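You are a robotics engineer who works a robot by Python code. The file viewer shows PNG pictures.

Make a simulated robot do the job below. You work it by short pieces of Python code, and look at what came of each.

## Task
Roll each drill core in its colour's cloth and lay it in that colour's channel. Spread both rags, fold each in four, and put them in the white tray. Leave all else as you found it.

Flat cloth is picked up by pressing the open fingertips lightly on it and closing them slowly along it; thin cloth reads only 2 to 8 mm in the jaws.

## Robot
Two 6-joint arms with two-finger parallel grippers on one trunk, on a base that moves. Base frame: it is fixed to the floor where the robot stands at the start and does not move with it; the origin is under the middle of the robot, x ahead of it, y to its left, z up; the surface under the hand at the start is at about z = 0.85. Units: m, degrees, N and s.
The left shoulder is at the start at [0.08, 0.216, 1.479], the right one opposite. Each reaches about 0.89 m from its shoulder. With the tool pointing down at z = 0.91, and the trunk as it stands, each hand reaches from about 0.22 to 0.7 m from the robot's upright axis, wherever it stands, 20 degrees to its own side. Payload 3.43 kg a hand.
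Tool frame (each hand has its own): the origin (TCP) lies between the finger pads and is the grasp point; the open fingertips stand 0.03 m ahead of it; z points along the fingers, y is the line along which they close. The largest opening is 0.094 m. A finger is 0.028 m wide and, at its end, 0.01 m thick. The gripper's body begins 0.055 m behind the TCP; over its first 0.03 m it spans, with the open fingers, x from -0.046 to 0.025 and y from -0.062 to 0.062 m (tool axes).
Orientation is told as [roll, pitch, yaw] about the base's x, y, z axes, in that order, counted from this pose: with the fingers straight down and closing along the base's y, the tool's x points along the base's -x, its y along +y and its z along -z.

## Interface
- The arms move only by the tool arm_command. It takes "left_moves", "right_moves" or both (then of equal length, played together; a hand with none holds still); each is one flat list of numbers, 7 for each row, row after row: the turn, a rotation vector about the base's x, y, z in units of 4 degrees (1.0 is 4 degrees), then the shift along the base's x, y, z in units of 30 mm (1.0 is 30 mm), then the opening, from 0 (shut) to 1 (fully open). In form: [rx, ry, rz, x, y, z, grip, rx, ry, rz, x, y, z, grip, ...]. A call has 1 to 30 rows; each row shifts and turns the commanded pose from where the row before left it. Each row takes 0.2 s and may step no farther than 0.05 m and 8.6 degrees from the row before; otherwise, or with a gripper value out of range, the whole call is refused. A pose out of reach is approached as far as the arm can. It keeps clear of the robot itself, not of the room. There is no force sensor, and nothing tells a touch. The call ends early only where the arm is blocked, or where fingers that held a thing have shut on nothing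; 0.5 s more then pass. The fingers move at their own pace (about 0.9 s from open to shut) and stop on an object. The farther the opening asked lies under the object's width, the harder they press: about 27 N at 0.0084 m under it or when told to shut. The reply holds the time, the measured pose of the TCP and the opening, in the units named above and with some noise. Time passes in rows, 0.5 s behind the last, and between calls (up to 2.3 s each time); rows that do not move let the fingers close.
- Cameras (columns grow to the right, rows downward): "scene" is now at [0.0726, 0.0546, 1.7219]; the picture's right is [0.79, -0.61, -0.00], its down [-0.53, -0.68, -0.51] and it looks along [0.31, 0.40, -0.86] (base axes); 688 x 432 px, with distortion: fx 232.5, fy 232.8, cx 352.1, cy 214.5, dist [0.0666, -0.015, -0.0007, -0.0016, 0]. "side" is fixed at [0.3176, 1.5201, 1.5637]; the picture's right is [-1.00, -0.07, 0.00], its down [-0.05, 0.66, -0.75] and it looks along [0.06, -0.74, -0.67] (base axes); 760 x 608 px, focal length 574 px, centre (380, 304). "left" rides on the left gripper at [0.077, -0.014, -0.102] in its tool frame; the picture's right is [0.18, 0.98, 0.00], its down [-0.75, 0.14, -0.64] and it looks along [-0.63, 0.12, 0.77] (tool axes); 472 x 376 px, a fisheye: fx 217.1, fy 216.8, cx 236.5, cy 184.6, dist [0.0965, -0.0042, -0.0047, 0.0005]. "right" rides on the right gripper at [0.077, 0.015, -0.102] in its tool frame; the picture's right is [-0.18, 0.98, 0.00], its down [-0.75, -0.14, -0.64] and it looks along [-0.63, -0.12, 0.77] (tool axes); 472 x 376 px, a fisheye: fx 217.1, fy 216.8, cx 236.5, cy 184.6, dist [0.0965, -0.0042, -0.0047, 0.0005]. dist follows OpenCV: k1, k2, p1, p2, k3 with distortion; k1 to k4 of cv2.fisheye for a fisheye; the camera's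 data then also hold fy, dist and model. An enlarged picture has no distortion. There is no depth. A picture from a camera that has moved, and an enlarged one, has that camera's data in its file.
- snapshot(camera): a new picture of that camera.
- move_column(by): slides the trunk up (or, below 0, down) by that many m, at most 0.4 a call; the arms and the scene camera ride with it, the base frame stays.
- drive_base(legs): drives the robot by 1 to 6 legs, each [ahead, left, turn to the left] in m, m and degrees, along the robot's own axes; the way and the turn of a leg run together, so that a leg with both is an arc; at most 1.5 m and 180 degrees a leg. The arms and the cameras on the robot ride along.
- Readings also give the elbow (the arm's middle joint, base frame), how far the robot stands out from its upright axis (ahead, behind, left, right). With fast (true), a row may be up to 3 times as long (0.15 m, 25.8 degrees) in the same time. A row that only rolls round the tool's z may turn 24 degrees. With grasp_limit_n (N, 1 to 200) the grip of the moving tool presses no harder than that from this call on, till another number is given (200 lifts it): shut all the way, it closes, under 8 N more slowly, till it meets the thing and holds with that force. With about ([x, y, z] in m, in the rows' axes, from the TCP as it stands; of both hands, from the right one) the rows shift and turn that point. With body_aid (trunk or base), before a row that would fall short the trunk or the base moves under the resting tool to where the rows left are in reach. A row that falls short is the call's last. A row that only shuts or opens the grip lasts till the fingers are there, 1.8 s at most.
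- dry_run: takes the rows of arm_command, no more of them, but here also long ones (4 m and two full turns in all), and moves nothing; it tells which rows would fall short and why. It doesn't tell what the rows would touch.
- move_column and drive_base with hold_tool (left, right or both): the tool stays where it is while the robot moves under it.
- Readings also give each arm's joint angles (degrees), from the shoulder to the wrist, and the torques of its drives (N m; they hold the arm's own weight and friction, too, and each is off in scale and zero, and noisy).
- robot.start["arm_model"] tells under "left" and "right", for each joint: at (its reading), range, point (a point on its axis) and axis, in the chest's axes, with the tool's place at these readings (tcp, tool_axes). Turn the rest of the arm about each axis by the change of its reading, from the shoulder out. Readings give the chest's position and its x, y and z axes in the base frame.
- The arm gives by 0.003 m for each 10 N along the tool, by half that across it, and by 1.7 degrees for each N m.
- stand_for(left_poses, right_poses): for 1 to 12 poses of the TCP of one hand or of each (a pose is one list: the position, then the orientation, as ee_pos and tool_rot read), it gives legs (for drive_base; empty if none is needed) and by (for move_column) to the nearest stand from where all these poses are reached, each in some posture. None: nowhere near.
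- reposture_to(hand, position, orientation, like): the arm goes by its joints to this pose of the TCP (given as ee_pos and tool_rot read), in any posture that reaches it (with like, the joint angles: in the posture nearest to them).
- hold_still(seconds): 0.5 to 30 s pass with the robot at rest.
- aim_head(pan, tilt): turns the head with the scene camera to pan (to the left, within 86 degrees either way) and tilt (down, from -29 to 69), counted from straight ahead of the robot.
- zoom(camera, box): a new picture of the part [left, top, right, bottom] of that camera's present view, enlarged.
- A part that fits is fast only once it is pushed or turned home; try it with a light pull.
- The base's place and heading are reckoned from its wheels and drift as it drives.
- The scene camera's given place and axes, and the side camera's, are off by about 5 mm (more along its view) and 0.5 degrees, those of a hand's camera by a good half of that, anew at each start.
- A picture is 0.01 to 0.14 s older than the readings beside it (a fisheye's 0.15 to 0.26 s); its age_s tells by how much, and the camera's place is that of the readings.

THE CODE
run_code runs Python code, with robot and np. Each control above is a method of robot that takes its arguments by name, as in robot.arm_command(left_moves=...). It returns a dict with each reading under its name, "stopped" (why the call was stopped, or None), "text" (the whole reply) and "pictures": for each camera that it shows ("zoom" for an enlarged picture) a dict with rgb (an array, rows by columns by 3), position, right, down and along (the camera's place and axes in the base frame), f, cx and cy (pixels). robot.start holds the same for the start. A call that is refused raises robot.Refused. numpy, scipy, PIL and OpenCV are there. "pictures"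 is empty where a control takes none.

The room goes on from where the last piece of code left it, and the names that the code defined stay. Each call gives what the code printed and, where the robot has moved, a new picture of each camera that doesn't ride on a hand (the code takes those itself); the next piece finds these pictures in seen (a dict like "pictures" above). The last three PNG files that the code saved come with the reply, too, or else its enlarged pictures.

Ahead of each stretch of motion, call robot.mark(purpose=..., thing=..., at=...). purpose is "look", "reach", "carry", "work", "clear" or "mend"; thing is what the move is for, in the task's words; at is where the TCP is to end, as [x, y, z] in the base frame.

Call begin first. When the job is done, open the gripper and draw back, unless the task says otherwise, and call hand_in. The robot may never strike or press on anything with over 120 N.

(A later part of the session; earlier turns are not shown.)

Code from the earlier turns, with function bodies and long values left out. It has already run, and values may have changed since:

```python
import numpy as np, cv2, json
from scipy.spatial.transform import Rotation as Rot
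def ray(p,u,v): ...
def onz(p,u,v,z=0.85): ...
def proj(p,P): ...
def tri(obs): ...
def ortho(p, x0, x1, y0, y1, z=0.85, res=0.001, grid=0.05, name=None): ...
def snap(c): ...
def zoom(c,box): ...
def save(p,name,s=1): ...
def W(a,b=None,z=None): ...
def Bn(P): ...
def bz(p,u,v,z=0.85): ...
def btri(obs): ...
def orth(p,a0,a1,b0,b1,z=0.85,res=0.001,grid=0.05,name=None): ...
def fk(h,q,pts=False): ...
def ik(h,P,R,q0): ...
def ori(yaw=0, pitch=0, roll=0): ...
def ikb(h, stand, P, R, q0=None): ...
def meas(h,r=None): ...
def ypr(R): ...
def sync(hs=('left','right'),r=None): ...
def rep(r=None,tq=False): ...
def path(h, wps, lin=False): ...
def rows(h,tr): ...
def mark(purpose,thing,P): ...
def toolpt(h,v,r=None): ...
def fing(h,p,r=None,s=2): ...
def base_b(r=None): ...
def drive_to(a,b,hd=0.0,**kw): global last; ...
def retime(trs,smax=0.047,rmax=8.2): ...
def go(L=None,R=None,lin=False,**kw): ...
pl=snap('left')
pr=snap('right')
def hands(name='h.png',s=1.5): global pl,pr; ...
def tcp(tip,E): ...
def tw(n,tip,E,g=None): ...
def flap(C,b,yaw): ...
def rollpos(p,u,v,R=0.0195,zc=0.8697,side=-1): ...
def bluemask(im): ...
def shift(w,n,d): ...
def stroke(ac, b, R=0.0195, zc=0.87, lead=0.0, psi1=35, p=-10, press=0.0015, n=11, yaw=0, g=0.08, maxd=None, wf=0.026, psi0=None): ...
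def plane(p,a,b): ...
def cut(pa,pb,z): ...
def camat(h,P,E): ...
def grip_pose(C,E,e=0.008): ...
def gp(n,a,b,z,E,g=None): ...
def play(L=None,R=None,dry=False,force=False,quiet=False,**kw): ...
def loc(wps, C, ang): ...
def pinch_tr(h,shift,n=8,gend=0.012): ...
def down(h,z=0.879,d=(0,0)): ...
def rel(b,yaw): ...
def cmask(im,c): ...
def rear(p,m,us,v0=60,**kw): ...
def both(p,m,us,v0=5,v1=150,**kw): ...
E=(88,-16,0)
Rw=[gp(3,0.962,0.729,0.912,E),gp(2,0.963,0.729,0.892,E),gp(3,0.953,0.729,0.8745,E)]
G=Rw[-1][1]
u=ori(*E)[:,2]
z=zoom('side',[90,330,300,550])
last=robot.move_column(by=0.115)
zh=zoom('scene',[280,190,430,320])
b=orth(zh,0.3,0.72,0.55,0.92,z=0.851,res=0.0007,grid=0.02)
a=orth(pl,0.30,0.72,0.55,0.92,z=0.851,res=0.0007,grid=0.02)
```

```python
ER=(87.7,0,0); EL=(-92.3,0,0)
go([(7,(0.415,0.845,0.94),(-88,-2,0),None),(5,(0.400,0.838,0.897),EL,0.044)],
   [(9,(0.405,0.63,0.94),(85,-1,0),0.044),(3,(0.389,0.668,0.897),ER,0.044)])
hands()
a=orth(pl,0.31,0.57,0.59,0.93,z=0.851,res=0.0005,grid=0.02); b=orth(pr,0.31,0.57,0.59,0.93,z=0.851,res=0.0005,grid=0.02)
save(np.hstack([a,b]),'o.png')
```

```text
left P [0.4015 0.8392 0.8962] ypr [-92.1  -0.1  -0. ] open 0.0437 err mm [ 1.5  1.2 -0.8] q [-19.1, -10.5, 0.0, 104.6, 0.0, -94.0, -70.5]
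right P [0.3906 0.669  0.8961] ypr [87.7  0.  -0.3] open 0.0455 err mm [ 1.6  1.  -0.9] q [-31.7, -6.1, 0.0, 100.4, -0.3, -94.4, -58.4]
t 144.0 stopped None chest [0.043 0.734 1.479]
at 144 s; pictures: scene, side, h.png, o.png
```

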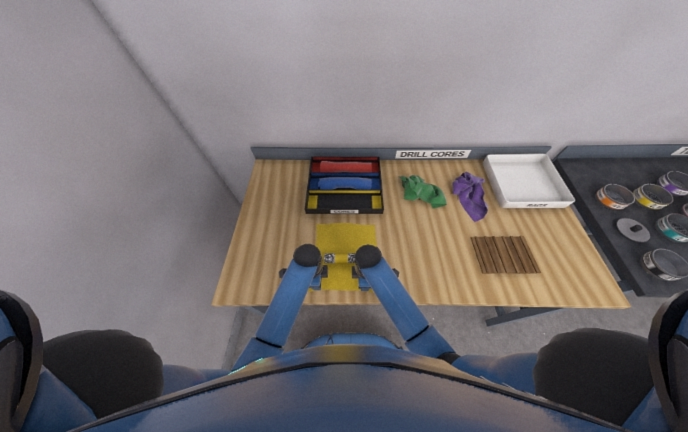

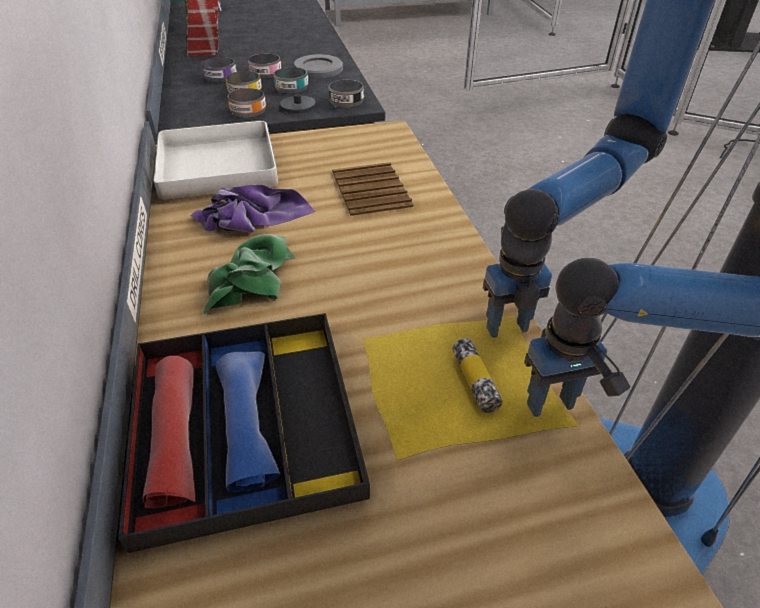

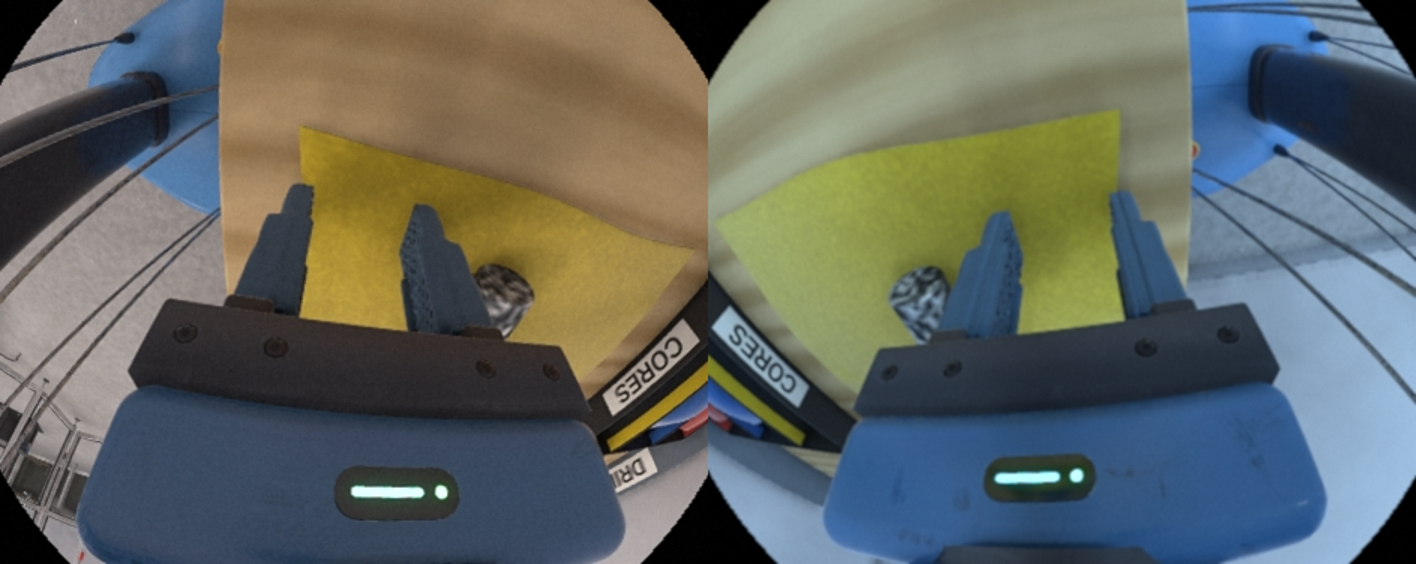

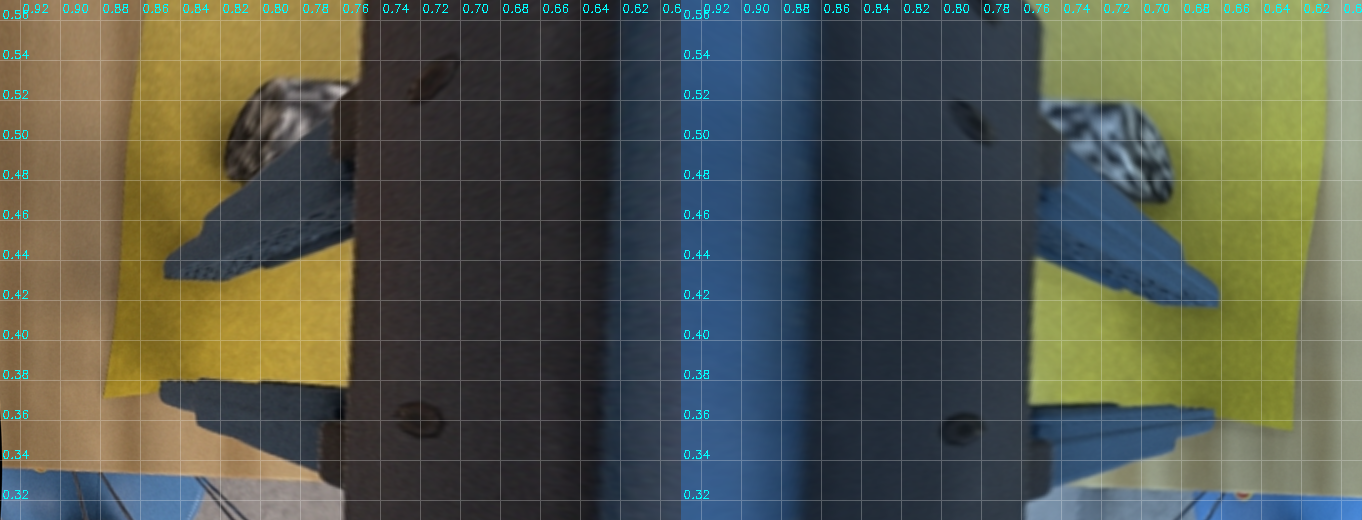

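```python
sync()
go(down('left',0.8797,(0.002,0)),down('right',0.8797,(0.003,0)),quiet=True); rep(tq=True)
mark('work','yellow cloth over the yellow drill core',(0.522,0.754,0.917))
sh=Rot.from_euler('z',-2.3,degrees=True).apply([0.018,0,0])
play(pinch_tr('left',sh),pinch_tr('right',sh))
hands()
assert min(last['left_opening'],last['right_opening'])>0.0015
C=(0.487,0.751)
go(loc(flap(0,0.085,-90),C,-2.3),loc(flap(0,-0.085,90),C,-2.3))
assert min(last['left_opening'],last['right_opening'])>0.0015
mark('clear','yellow cloth',(0.445,0.755,0.94))
go(loc(rel(0.085,-90)+[(5,(0.0,0.18,0.96),(-90,0,0),0.06),(4,(-0.04,0.21,0.95),(-90,-5,0),0.066)],C,-2.3),
   loc(rel(-0.085,90)+[(5,(0.0,-0.04,0.965),(40,0,0),0.07),(4,(-0.042,0,0.94),(0,-5,0),0.08)],C,-2.3))
hands('h2.png'); z=zoom('side',[360,290,580,470]); save(z,'z.png')
def ymask(im):
    f=im.astype(float); return (f[...,2]/(f[...,1]+1)<0.62)
rear(pr,ymask(pr['rgb']),(135,150,195,215,235,255,275,325,345),v0=90)
```

```text
left P [0.4039 0.8389 0.8821] ypr [-92.1  -0.1   0.1] open 0.0437 err mm [ 0.4 -0.3  2.4] q [-19.0, -9.9, 0.0, 101.4, -0.1, -91.5, -70.7] tq [-0.07, 5.03, -0.23, 3.33, 0.05, 0.16, 0.01]
right P [0.3938 0.6692 0.8816] ypr [87.7  0.  -0.3] open 0.0434 err mm [0.2 0.2 1.9] q [-31.4, -5.4, 0.0, 97.0, -0.2, -91.8, -58.7] tq [-0.69, 6.16, -0.65, 5.68, 0.12, 0.03, 0.05]
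t 145.6 stopped None chest [0.042 0.734 1.479]
left P [0.4207 0.8383 0.8821] ypr [-92.1  -0.    0.1] open 0.0032 err mm [-0.8 -0.1  2.4] q [-17.9, -7.3, 0.0, 98.9, 0.0, -91.8, -71.8]
right P [0.4105 0.6685 0.8817] ypr [87.7 -0.2 -0. ] open 0.0028 err mm [-1.   0.3  2. ] q [-29.8, -3.3, 0.0, 94.8, -0.1, -91.4, -60.3]
t 148.0 stopped None chest [0.041 0.734 1.479]
left P [0.5258 0.8349 0.9174] ypr [-92.8  19.9   0.7] open 0.0028 err mm [0.1 0.3 0.5] q [-11.3, 20.2, 0.0, 69.0, 4.2, -108.7, -78.3]
right P [0.5186 0.6646 0.9173] ypr [87.4 20.1  0.9] open 0.0028 err mm [-0.2 -0.1  0.4] q [-19.6, 24.2, 0.0, 62.9, 6.9, -105.9, -69.7]
t 151.0 stopped None chest [0.043 0.734 1.479]
left P [0.4559 0.963  0.9508] ypr [-92.6  -4.8  -0.4] open 0.0661 err mm [0.4 0.6 0.8] q [6.0, -7.3, 0.0, 111.3, 0.7, -99.2, -96.0]
right P [0.4442 0.7532 0.9401] ypr [-2.2 -5.  -0.1] open 0.0798 err mm [-0.8  0.6  0.1] q [-39.8, 6.0, 0.0, 94.6, -3.2, -96.7, 39.0]
t 155.4 stopped None chest [0.043 0.734 1.479]
135 156.5 0.4785 0.6423
150 155.5 0.4818 0.6588
195 148.5 0.4858 0.7071
215 144.5 0.4861 0.7275
235 141.5 0.4873 0.747
255 138.5 0.4883 0.7662
275 135.5 0.4891 0.7853
325 127.5 0.4897 0.8339
345 123.5 0.4887 0.8542
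at 155 s; pictures: scene, side, h.png, h2.png, z.png
```

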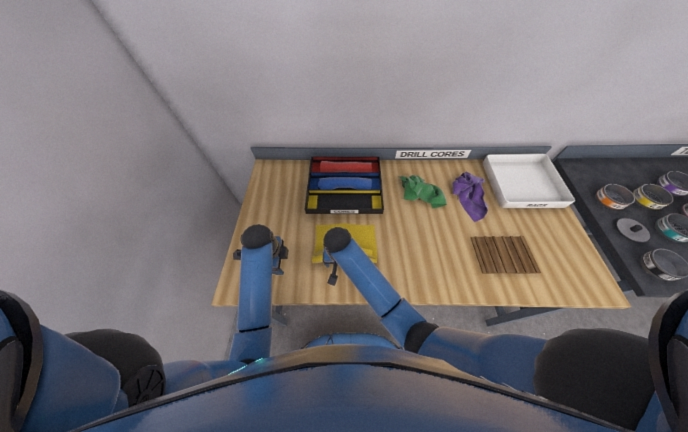

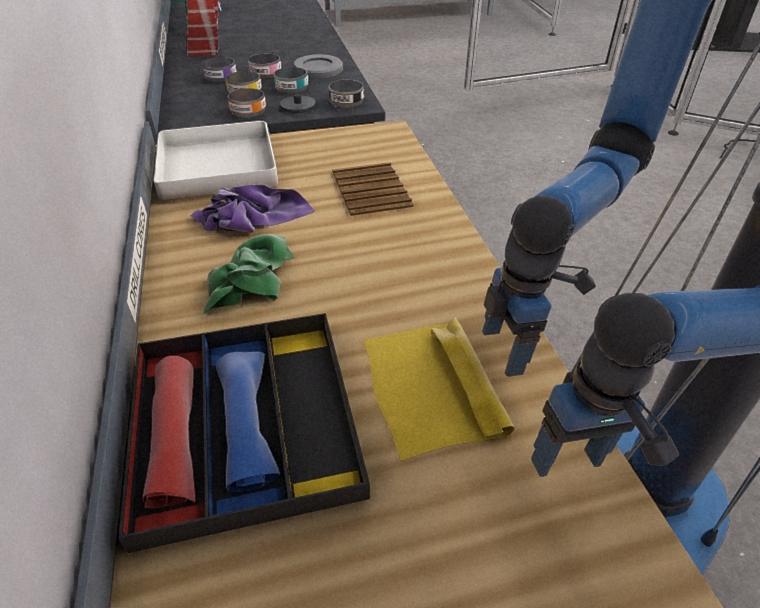

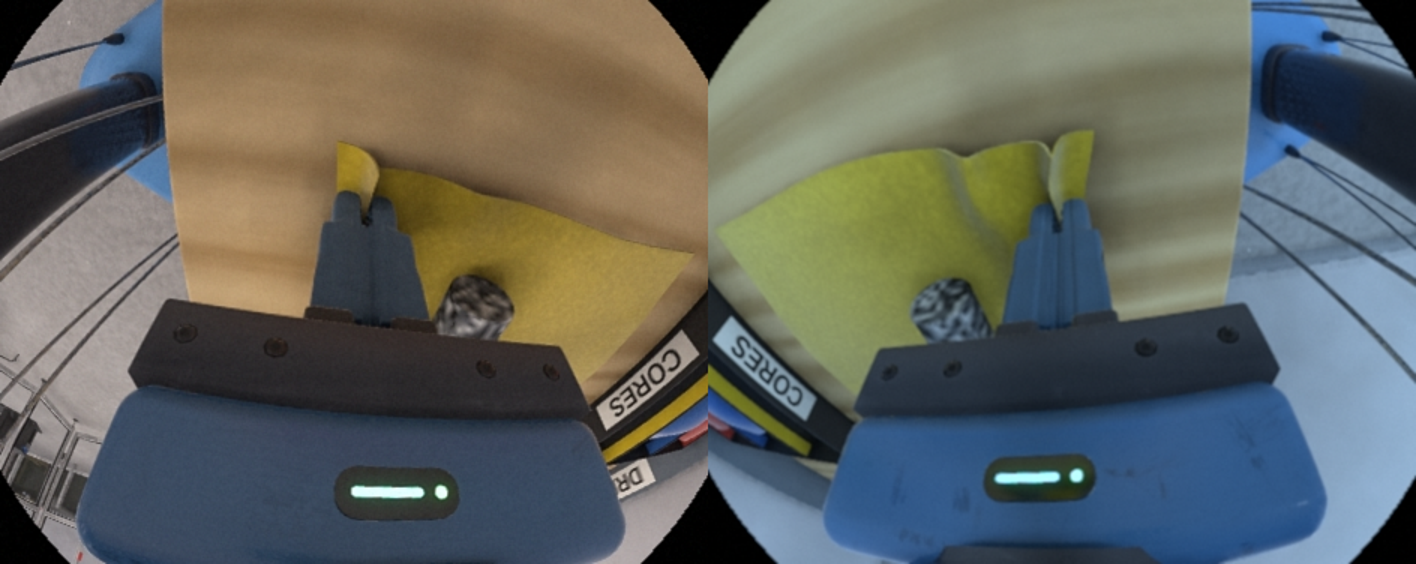

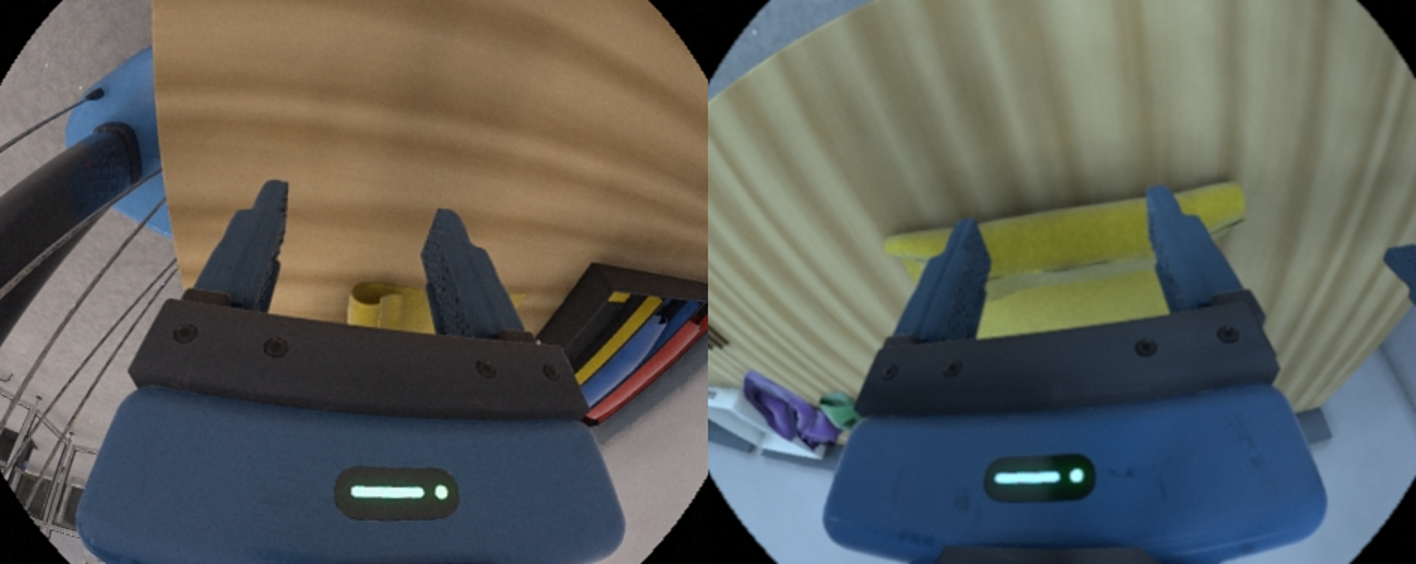

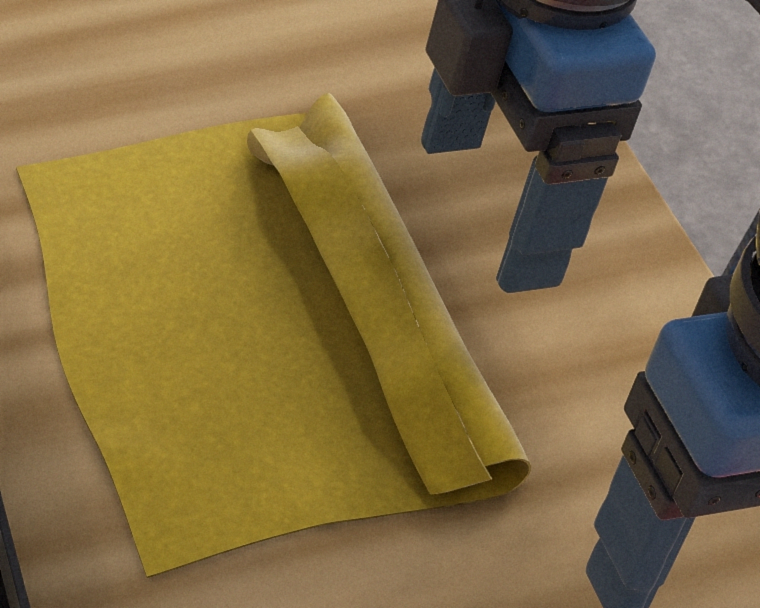

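```python
C=(0.4875,0.752)
sk,d=stroke(0,0,R=0.0195,zc=0.870,lead=0.0,psi1=40,n=13); nx,_=stroke(d,0)
wp=loc([shift(sk[0],4,(-0.010,0,0.002)),shift(sk[0],1,(0,0,0))]+sk[1:]+[shift(sk[-1],2,(0.002,0,0.022)),shift(nx[0],4,(-0.012,0,0.045))],C,-2.3)
mark('work','roll the yellow drill core in its cloth',wp[-3][1])
go(R=wp)
hands(); z=zoom('side',[340,290,560,470]); save(z,'z.png')
rear(pr,ymask(pr['rgb']),(135,150,195,215,235,255,275,325,345),v0=90,R=0.0205,zc=0.871)
orth(pr,0.49,0.71,0.59,0.91,z=0.851,res=0.0004,grid=0.02,name='o.png')
```

```text
left P [0.4559 0.9629 0.9504] ypr [-92.6  -4.7  -0.4] open 0.0661 err mm [0.5 0.4 0.4] q [5.9, -7.3, 0.0, 111.2, 0.7, -99.2, -95.9]
right P [0.5111 0.7512 0.9395] ypr [ -2.3 -10.1  -0.5] open 0.0798 err mm [-0.8  0.2  0.6] q [-35.8, 12.3, 0.0, 86.0, -6.0, -90.0, 35.1]
t 160.7 stopped None chest [0.043 0.734 1.479]
135 156.5 0.5542 0.6374
150 152.5 0.554 0.6563
195 143.5 0.5558 0.7057
215 139.5 0.5562 0.7259
235 136.5 0.5574 0.7453
255 132.5 0.5573 0.7646
275 128.5 0.5569 0.7836
325 122.5 0.5596 0.8318
345 119.5 0.5596 0.852
at 161 s; pictures: scene, side, h.png, z.png, o.png
```

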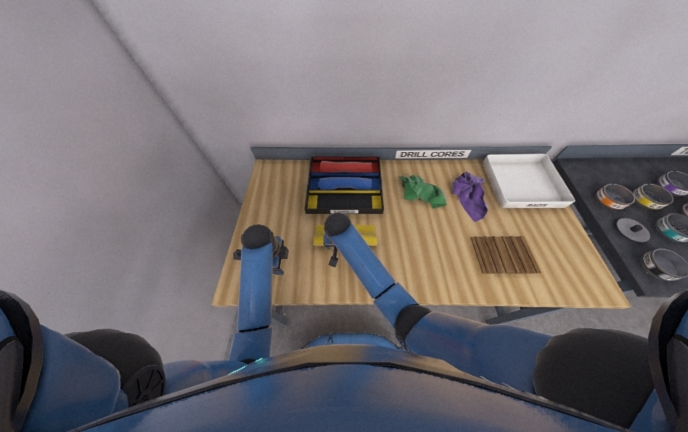

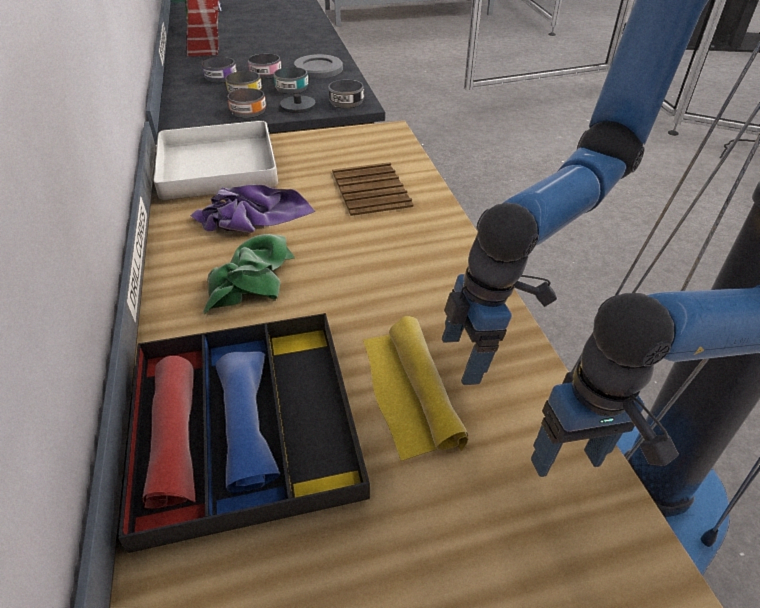

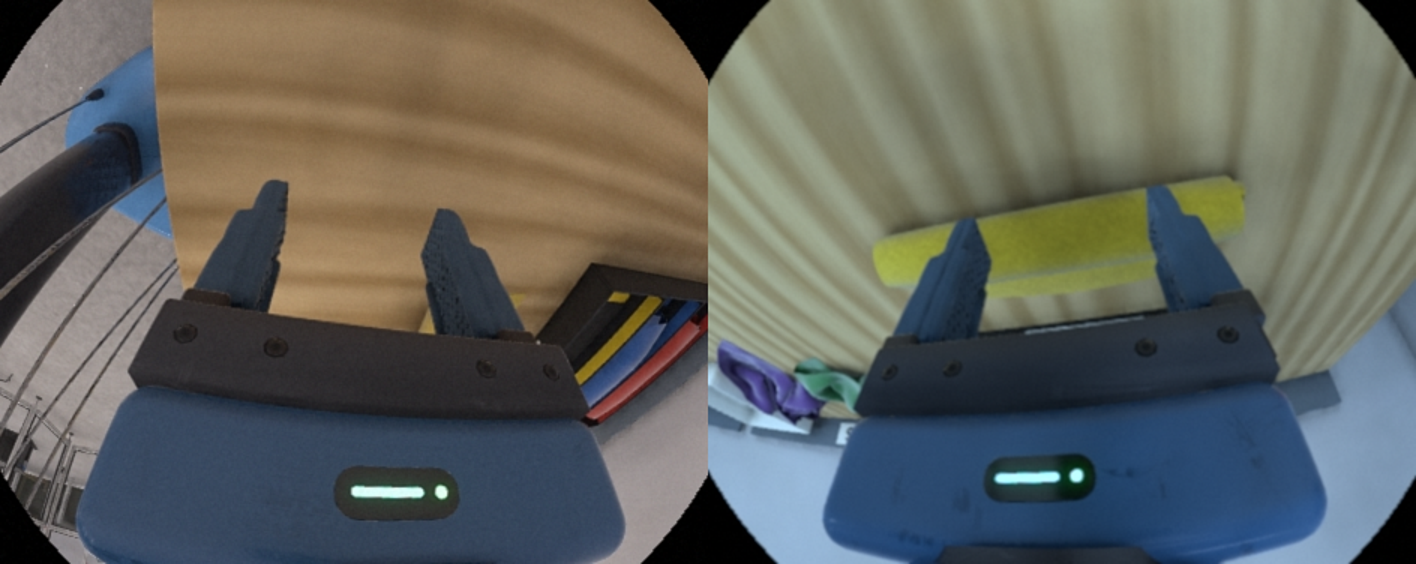

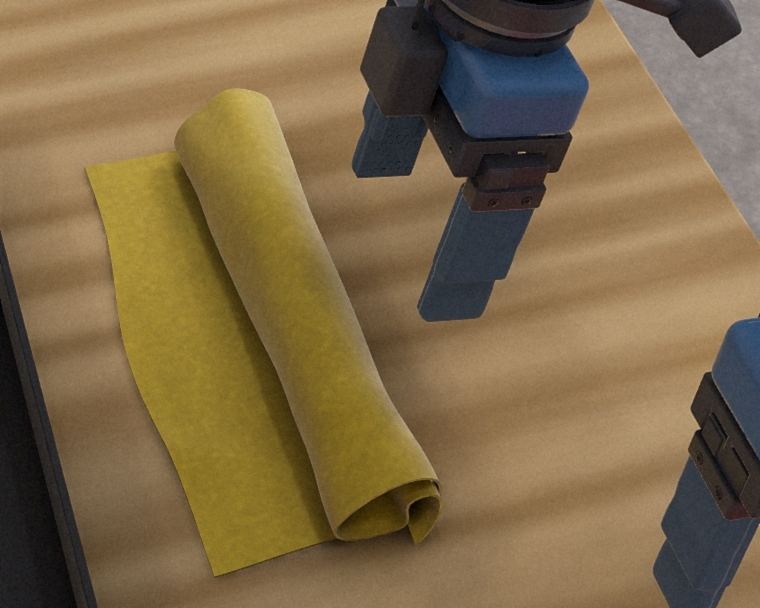

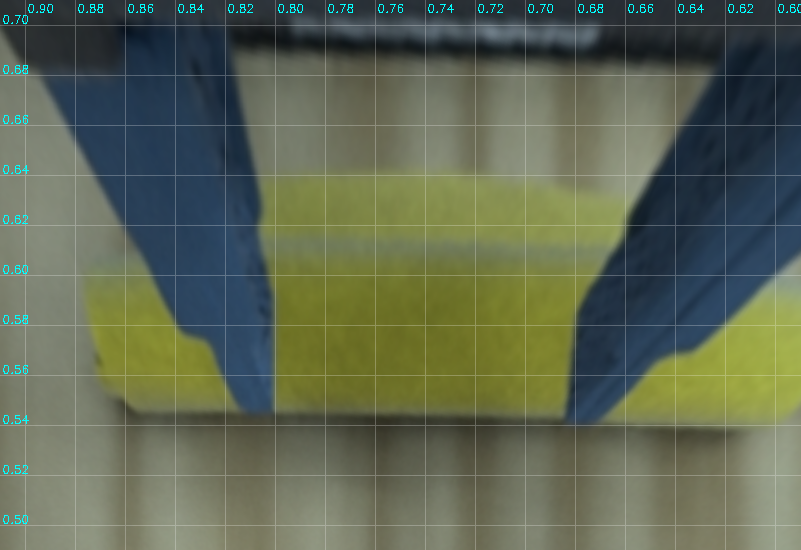

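```python
C=(0.560,0.749)
sk,d=stroke(0,0,R=0.020,zc=0.8705,lead=0.0,psi1=37,n=13,p=-12)
wp=loc([shift(sk[0],4,(-0.013,0,0.002)),shift(sk[0],1,(0,0,0))]+sk[1:]+[shift(sk[-1],2,(-0.002,0,0.024))],C,-2.3)
print(d); mark('work','roll the yellow drill core in its cloth',wp[-2][1])
go(R=wp)
hands(); z=zoom('side',[300,300,520,480]); save(z,'z.png')
both(pr,ymask(pr['rgb']),(110,150,195,235,275,310,345,370),v0=20,R=0.021,zc=0.871)
orth(pr,0.56,0.80,0.57,0.91,z=0.871,res=0.0004,grid=0.02,name='o.png')
```

```text
0.07452015320544236
left P [0.4561 0.9629 0.9503] ypr [-92.6  -4.7  -0.4] open 0.0661 err mm [0.6 0.5 0.3] q [5.9, -7.3, 0.0, 111.2, 0.7, -99.2, -95.9]
right P [0.6496 0.7452 0.9418] ypr [ -2.2 -12.1  -0.6] open 0.0798 err mm [-0.4 -0.2  0.5] q [-27.7, 33.2, 0.0, 53.8, -5.8, -76.3, 28.2]
t 165.2 stopped None chest [0.043 0.734 1.479]
110 0.6308 0.6471 0.6165 0.6385
150 0.6328 0.6857 0.6241 0.6759
195 0.6326 0.7241 0.6274 0.7148
235 0.6333 0.7548 0.6291 0.7467
275 0.6356 0.7843 0.6306 0.7774
310 0.6375 0.8108 0.6305 0.8046
345 0.6359 0.8385 0.6286 0.8328
370 0.6391 0.8604 0.6268 0.854
at 165 s; pictures: scene, side, h.png, z.png, o.png
```

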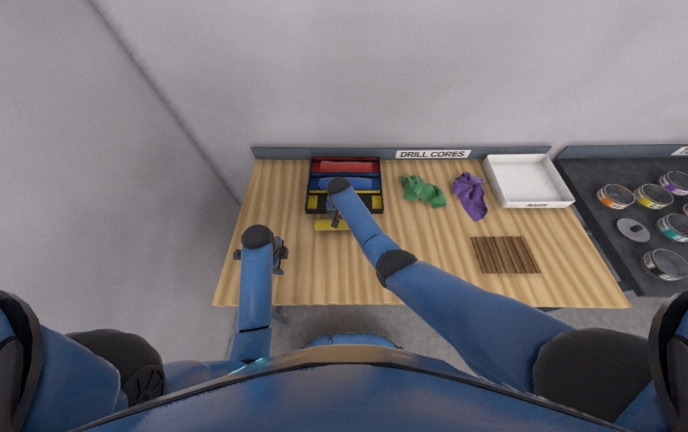

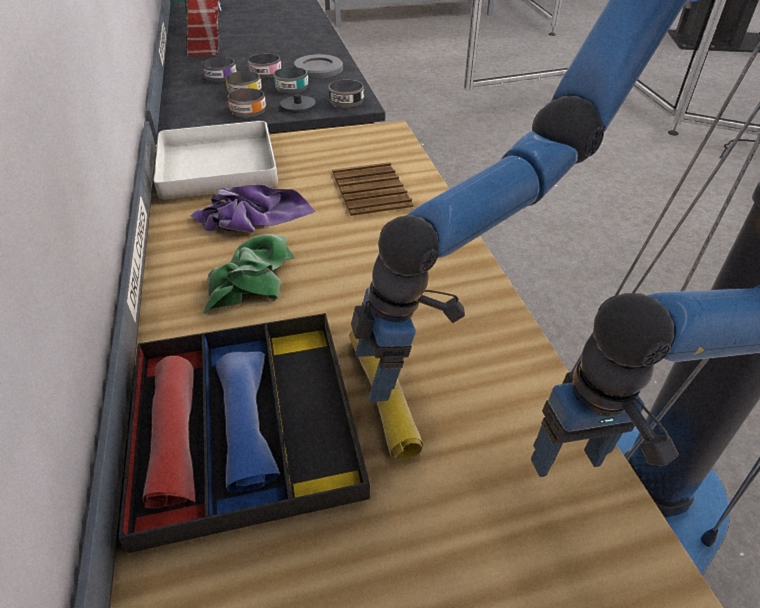

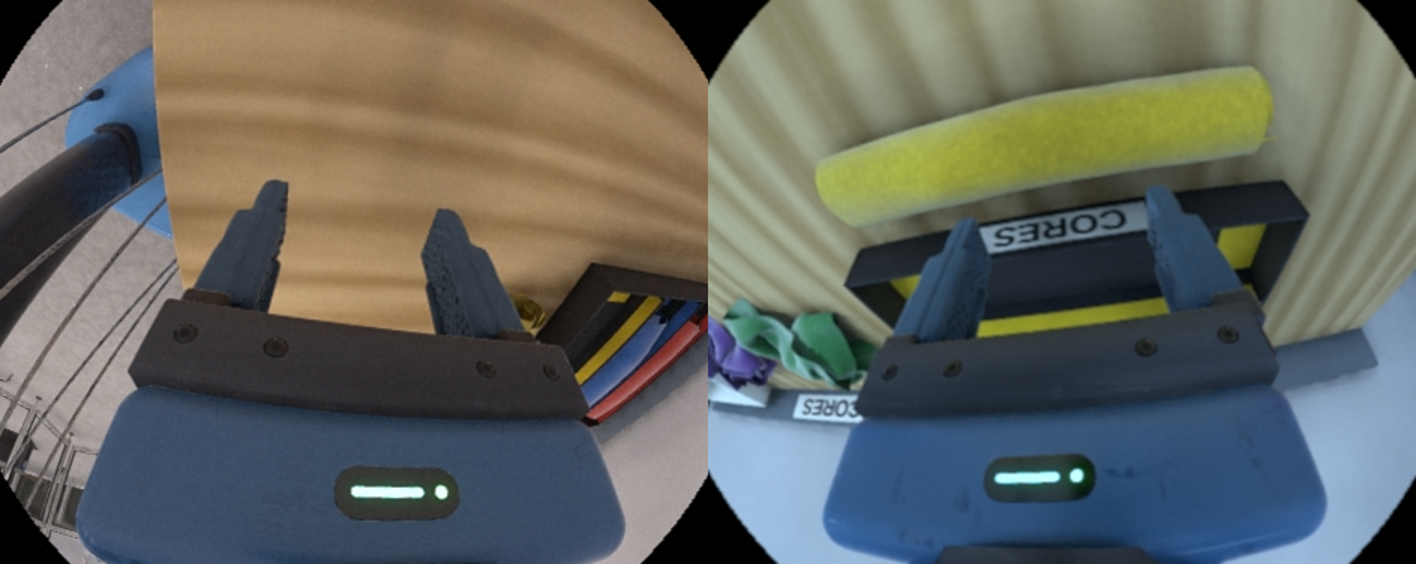

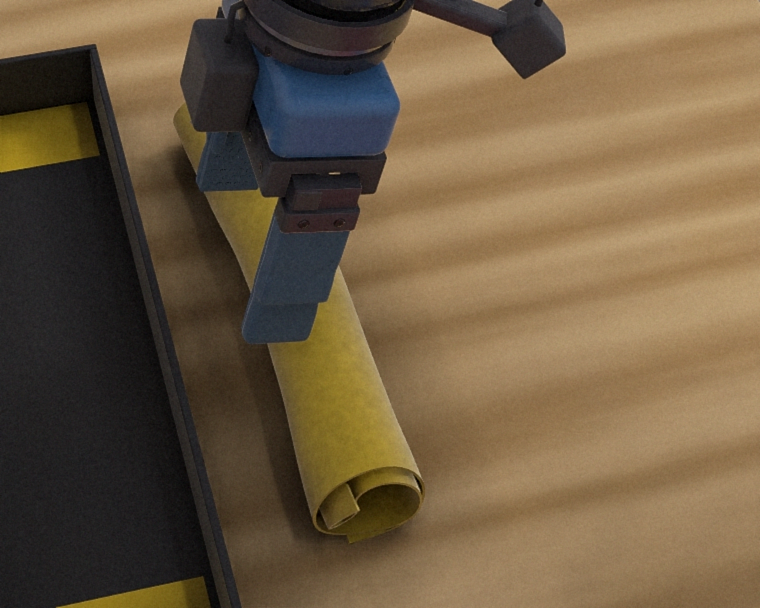

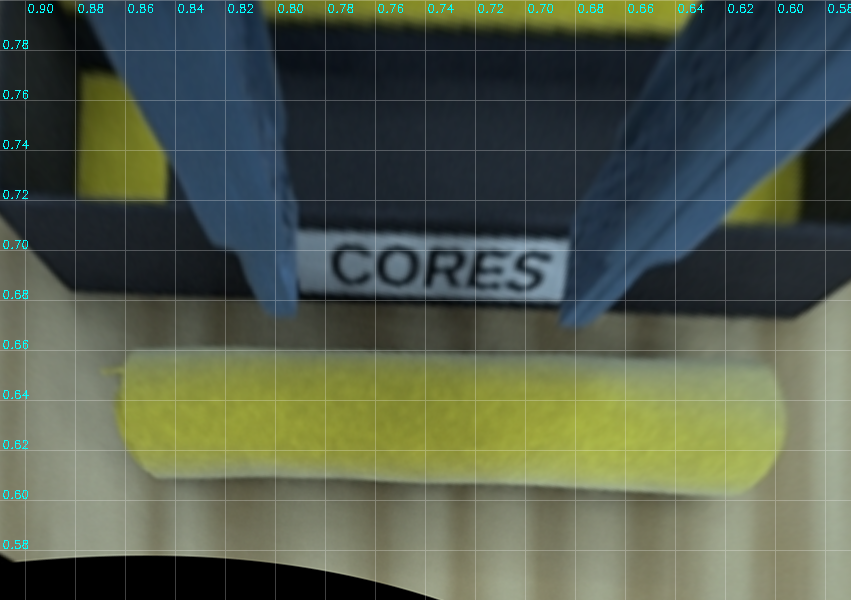

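```python
E=(-92,-16,0); G=grip_pose((0.632,0.744,0.871),E); u=ori(*E)[:,2]
mark('reach','yellow roll',G)
Lw=[(2,(0.47,0.95,0.955),None,None),(7,G-0.05*u+[0,0.02,0],E,0.066),(2,G-0.028*u,E,None),(3,G,E,None),(1,G,E,0.0),(3,G,E,0.0)]
Rw=[(3,(0.65,0.66,0.98),None,None),(6,(0.70,0.50,1.07),(-2,-22,0),0.05)]
go(Lw,Rw)
assert 0.037<last['left_opening']<0.044
mark('carry','yellow roll',(0.745,0.75,0.897))
go(L=[(3,G+[-0.002,0,0.06],None,None),(4,(0.69,0.75,1.05),None,None)],quiet=True)
drive_to(0.05,0.58,-2,hold_tool='left')
last=robot.move_column(by=-0.08); sync(); rep()
hands(); zh=zoom('scene',[230,120,400,245])
a=orth(zh,0.64,1.0,0.52,0.97,z=0.89,res=0.0007,grid=0.02); b=orth(pl,0.64,1.0,0.52,0.97,z=0.89,res=0.0007,grid=0.02); save(np.hstack([a,b]),'o.png')
z=zoom('side',[240,290,490,490]); save(z,'z.png')
```

```text
left P [0.6263 0.7443 0.8924] ypr [-91.9 -15.6   0.3] open 0.0399 err mm [0.4 0.3 0.3] q [-22.3, 22.1, 0.0, 62.5, -7.2, -70.5, -65.6]
right P [0.6999 0.5001 1.0704] ypr [ -1.8 -22.1   0.2] open 0.0497 err mm [-0.1  0.1  0.4] q [-0.8, 27.7, 0.0, 84.5, 0.8, -90.1, 0.3]
t 169.6 stopped None chest [0.043 0.734 1.479]
left P [0.6911 0.7495 1.0499] ypr [-92.2 -15.6   0.2] open 0.0399 err mm [0. 0. 0.] q [-2.6, 25.5, 0.0, 85.7, -1.6, -95.6, -87.3]
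right P [0.7049 0.3465 1.0699] ypr [ -2.  -22.    0.1] open 0.0497 err mm [0. 0. 0.] q [-0.7, 27.7, 0.0, 84.5, 0.8, -90.1, 0.3]
t 175.2 stopped None chest [0.049 0.582 1.479]
base [ 0.0494  0.5822 -2.7   ]
left P [0.6906 0.7499 0.9711] ypr [-92.2 -15.6   0.2] open 0.0399 err mm [0. 0. 0.] q [-2.6, 25.6, 0.0, 85.8, -1.6, -95.8, -87.3]
right P [0.7043 0.3476 0.9906] ypr [ -2.  -22.    0.1] open 0.0497 err mm [0. 0. 0.] q [-0.8, 27.7, 0.0, 84.6, 0.7, -90.2, 0.3]
t 176.8 stopped None chest [0.049 0.583 1.399]
at 177 s; pictures: scene, side, h.png, o.png, z.png
```

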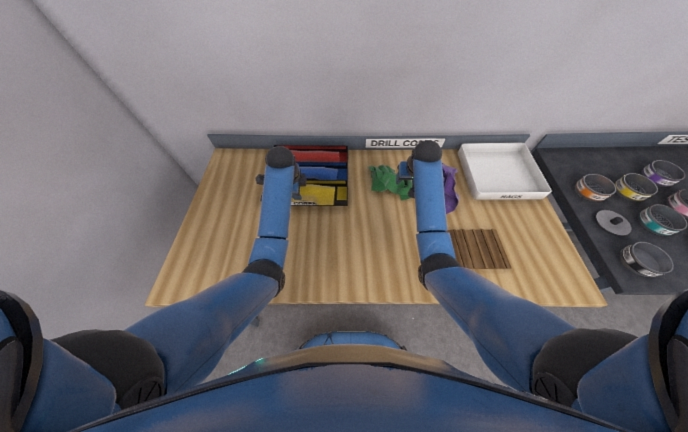

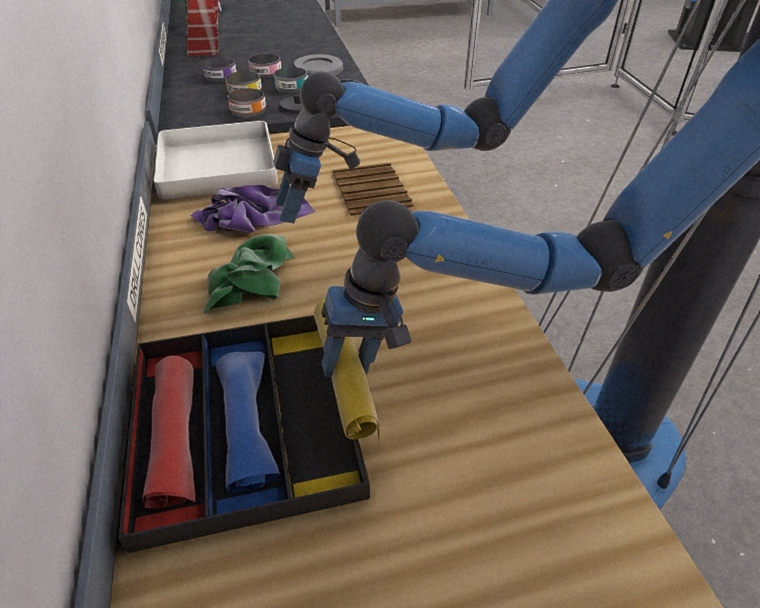

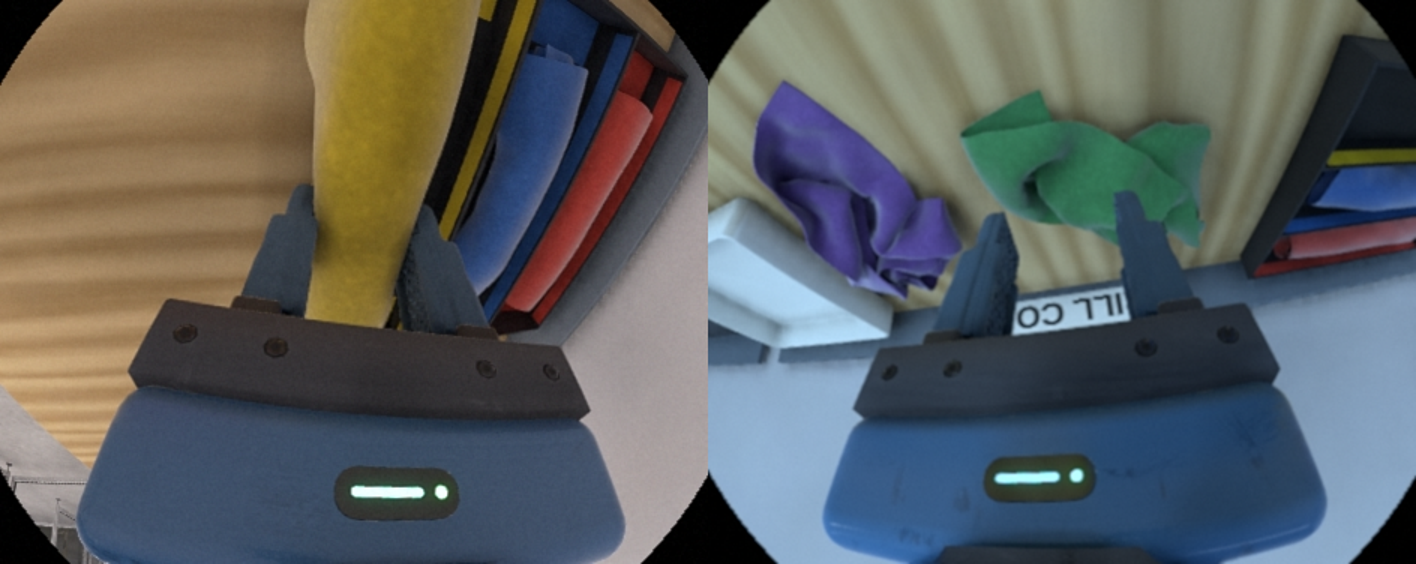

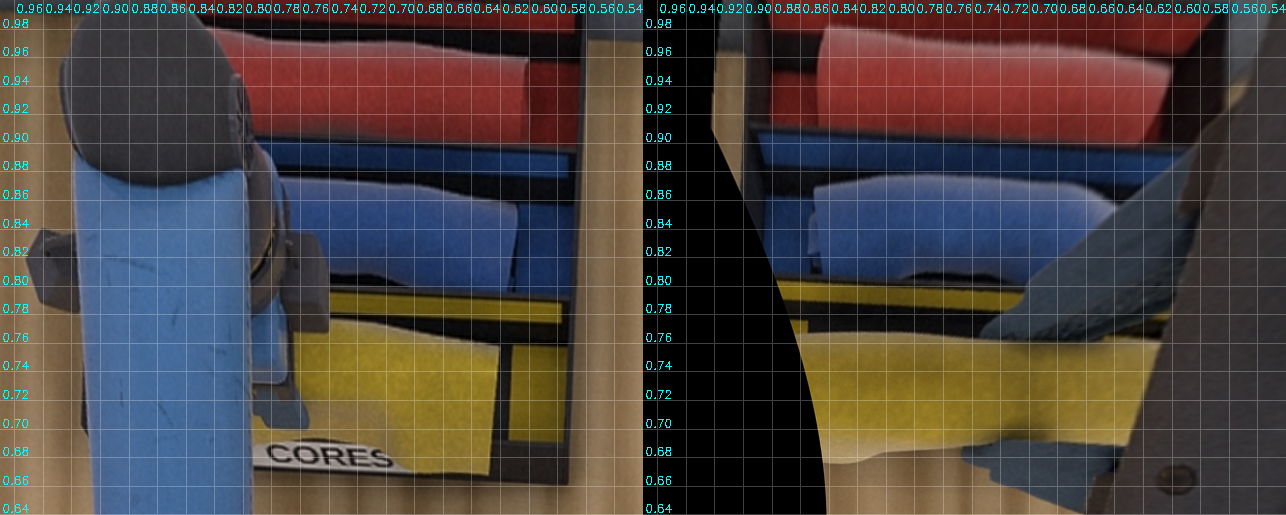

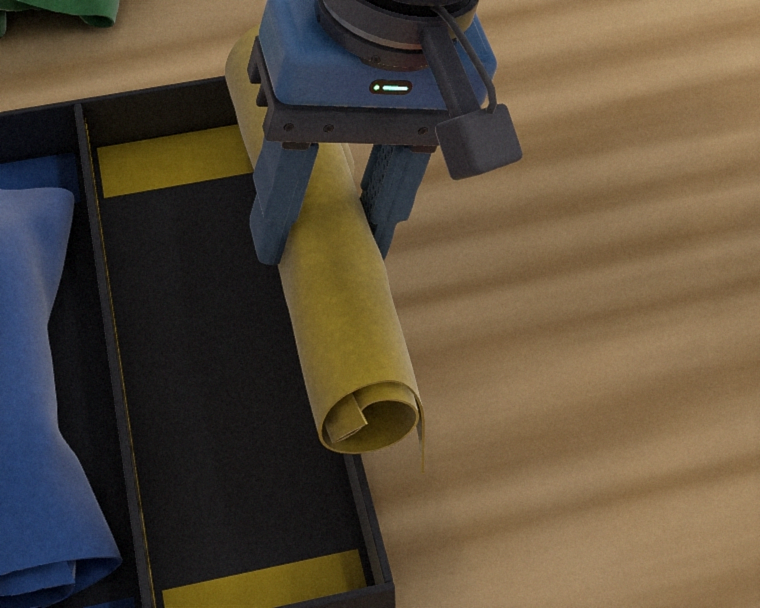

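```python
E=(-92.5,-16,0)
Lw=[gp(3,0.758,0.751,0.93,E),gp(2,0.768,0.751,0.899,E),gp(2,0.759,0.751,0.886,E),gp(3,0.749,0.751,0.8745,E)]
mark('carry','yellow roll',Lw[-1][1])
go(L=Lw,quiet=True); rep(tq=True)
G=Lw[-1][1]; u=ori(*E)[:,2]
mark('clear','yellow roll',(0.62,0.62,0.98))
go(L=[(2,G,E,0.051),(1,G,E,None),(2,G-0.018*u,E,None),(2,G-0.018*u+[0,0,0.035],E,None),(6,(0.66,0.60,0.99),(-50,-25,0),0.05)])
z=zoom('side',[110,300,390,560]); save(z,'z2.png'); hands()
```

```text
left P [0.7431 0.7514 0.8965] ypr [-92.7 -16.2   0. ] open 0.0399 err mm [0.1 0.4 0.9] q [-1.8, 33.5, 0.0, 58.9, -1.3, -76.3, -88.0] tq [-0.07, 21.51, -0.23, 4.62, -0.15, 0.05, 0.01]
right P [0.7036 0.3474 0.9904] ypr [ -2.  -22.1   0.1] open 0.0497 err mm [-0.7 -0.2 -0.2] q [-0.8, 27.6, 0.0, 84.6, 0.7, -90.1, 0.3] tq [-0.32, 17.32, -0.31, 6.65, 0.07, 0.43, 0.04]
t 179.3 stopped None chest [0.048 0.583 1.399]
left P [0.6593 0.6002 0.9895] ypr [-49.7 -25.    0. ] open 0.05 err mm [-0.7  0.2 -0.5] q [-21.5, 22.4, 0.0, 92.1, -10.0, -91.5, -27.9]
right P [0.7041 0.3473 0.9906] ypr [ -2.  -22.1   0.1] open 0.0497 err mm [-0.2 -0.3  0. ] q [-0.8, 27.7, 0.0, 84.5, 0.8, -90.1, 0.3]
t 182.8 stopped None chest [0.048 0.583 1.399]
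at 183 s; pictures: scene, side, z2.png, h.png
```

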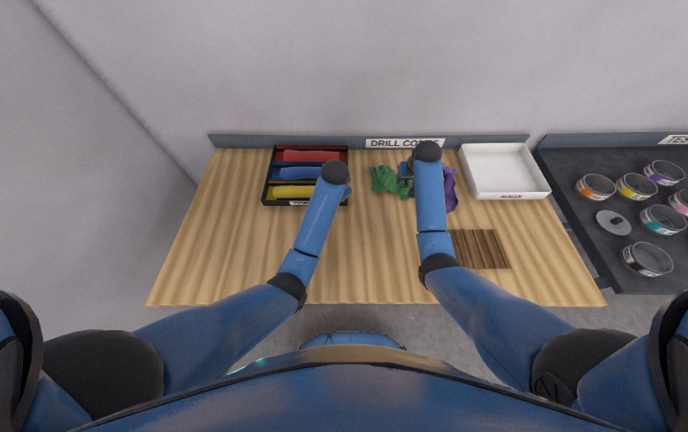

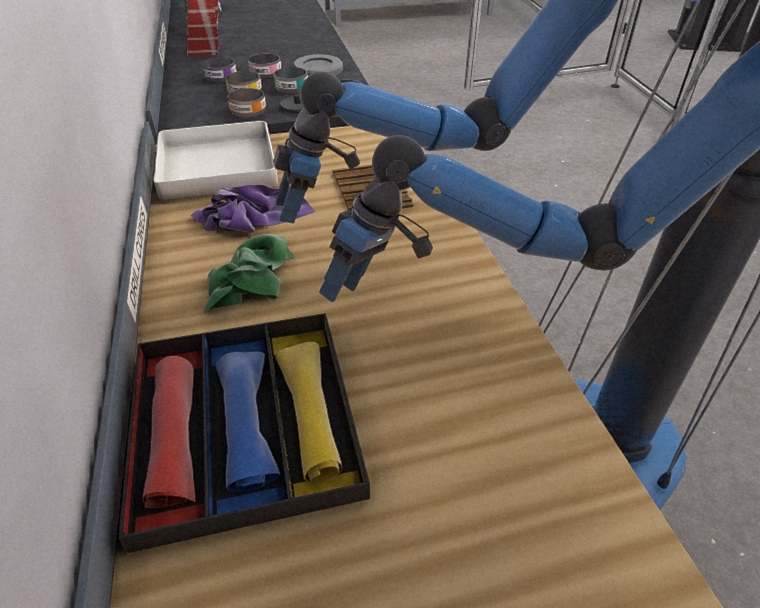

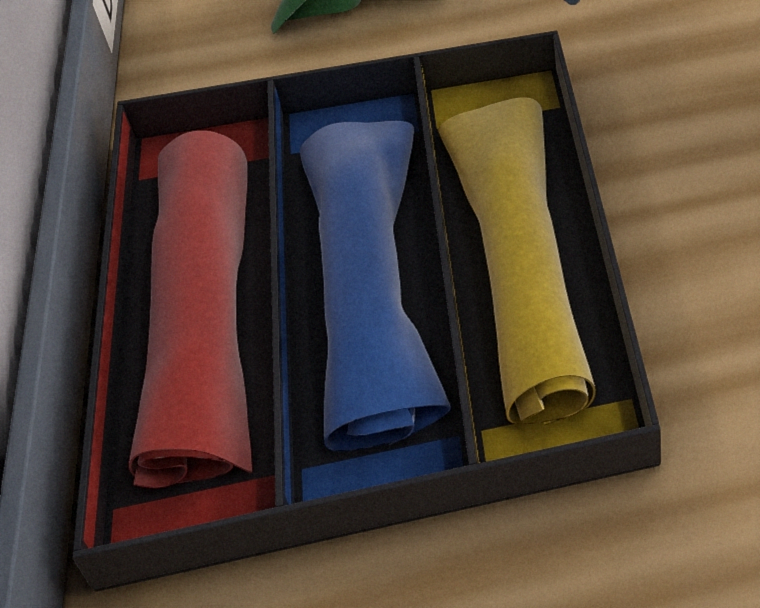

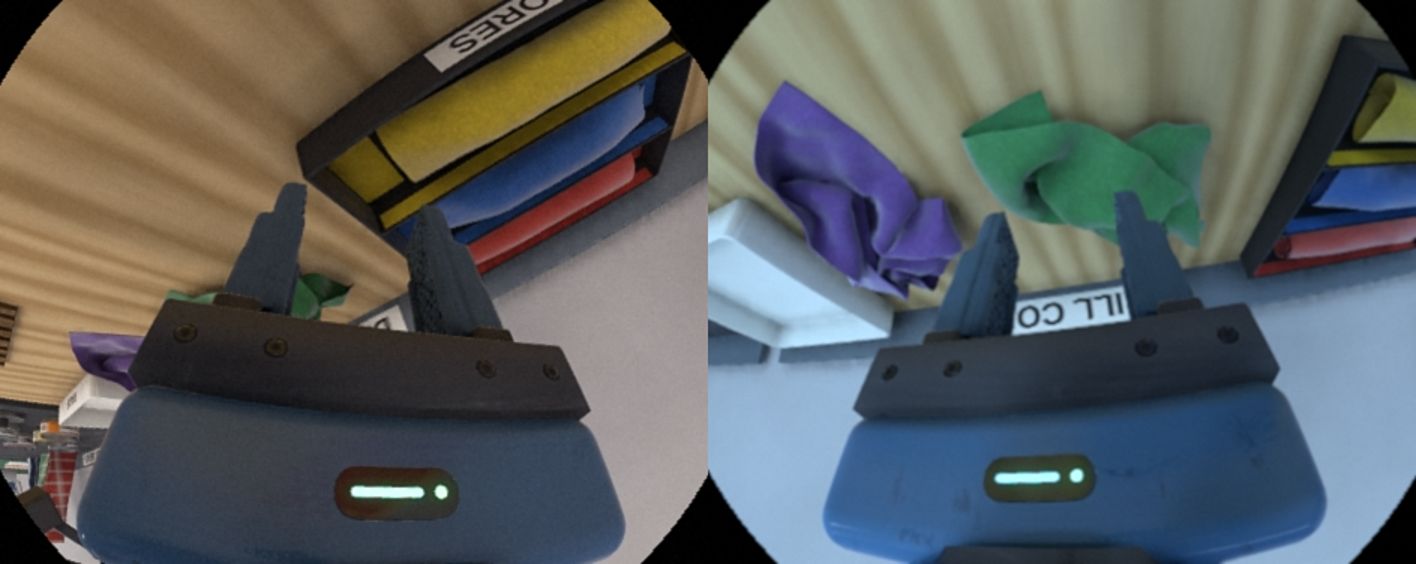

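```python
def bright(p,gamma=0.7):
    im=p['rgb'] if isinstance(p,dict) else p
    return (255*(im/255.)**gamma).astype(np.uint8)
zG=zoom('right',[160,45,345,185]); zP=zoom('right',[20,45,185,210])
save(bright(zG)[::-1,::-1],'g.png',2); save(bright(zP)[::-1,::-1],'p.png',2)
zH=zoom('scene',[360,155,465,220]); save(bright(zH),'z.png',1.5)
print(zG['rgb'].shape,zP['rgb'].shape)
```

```text
(472, 472, 3) (472, 472, 3)
at 183 s; pictures: g.png, p.png, z.png
```

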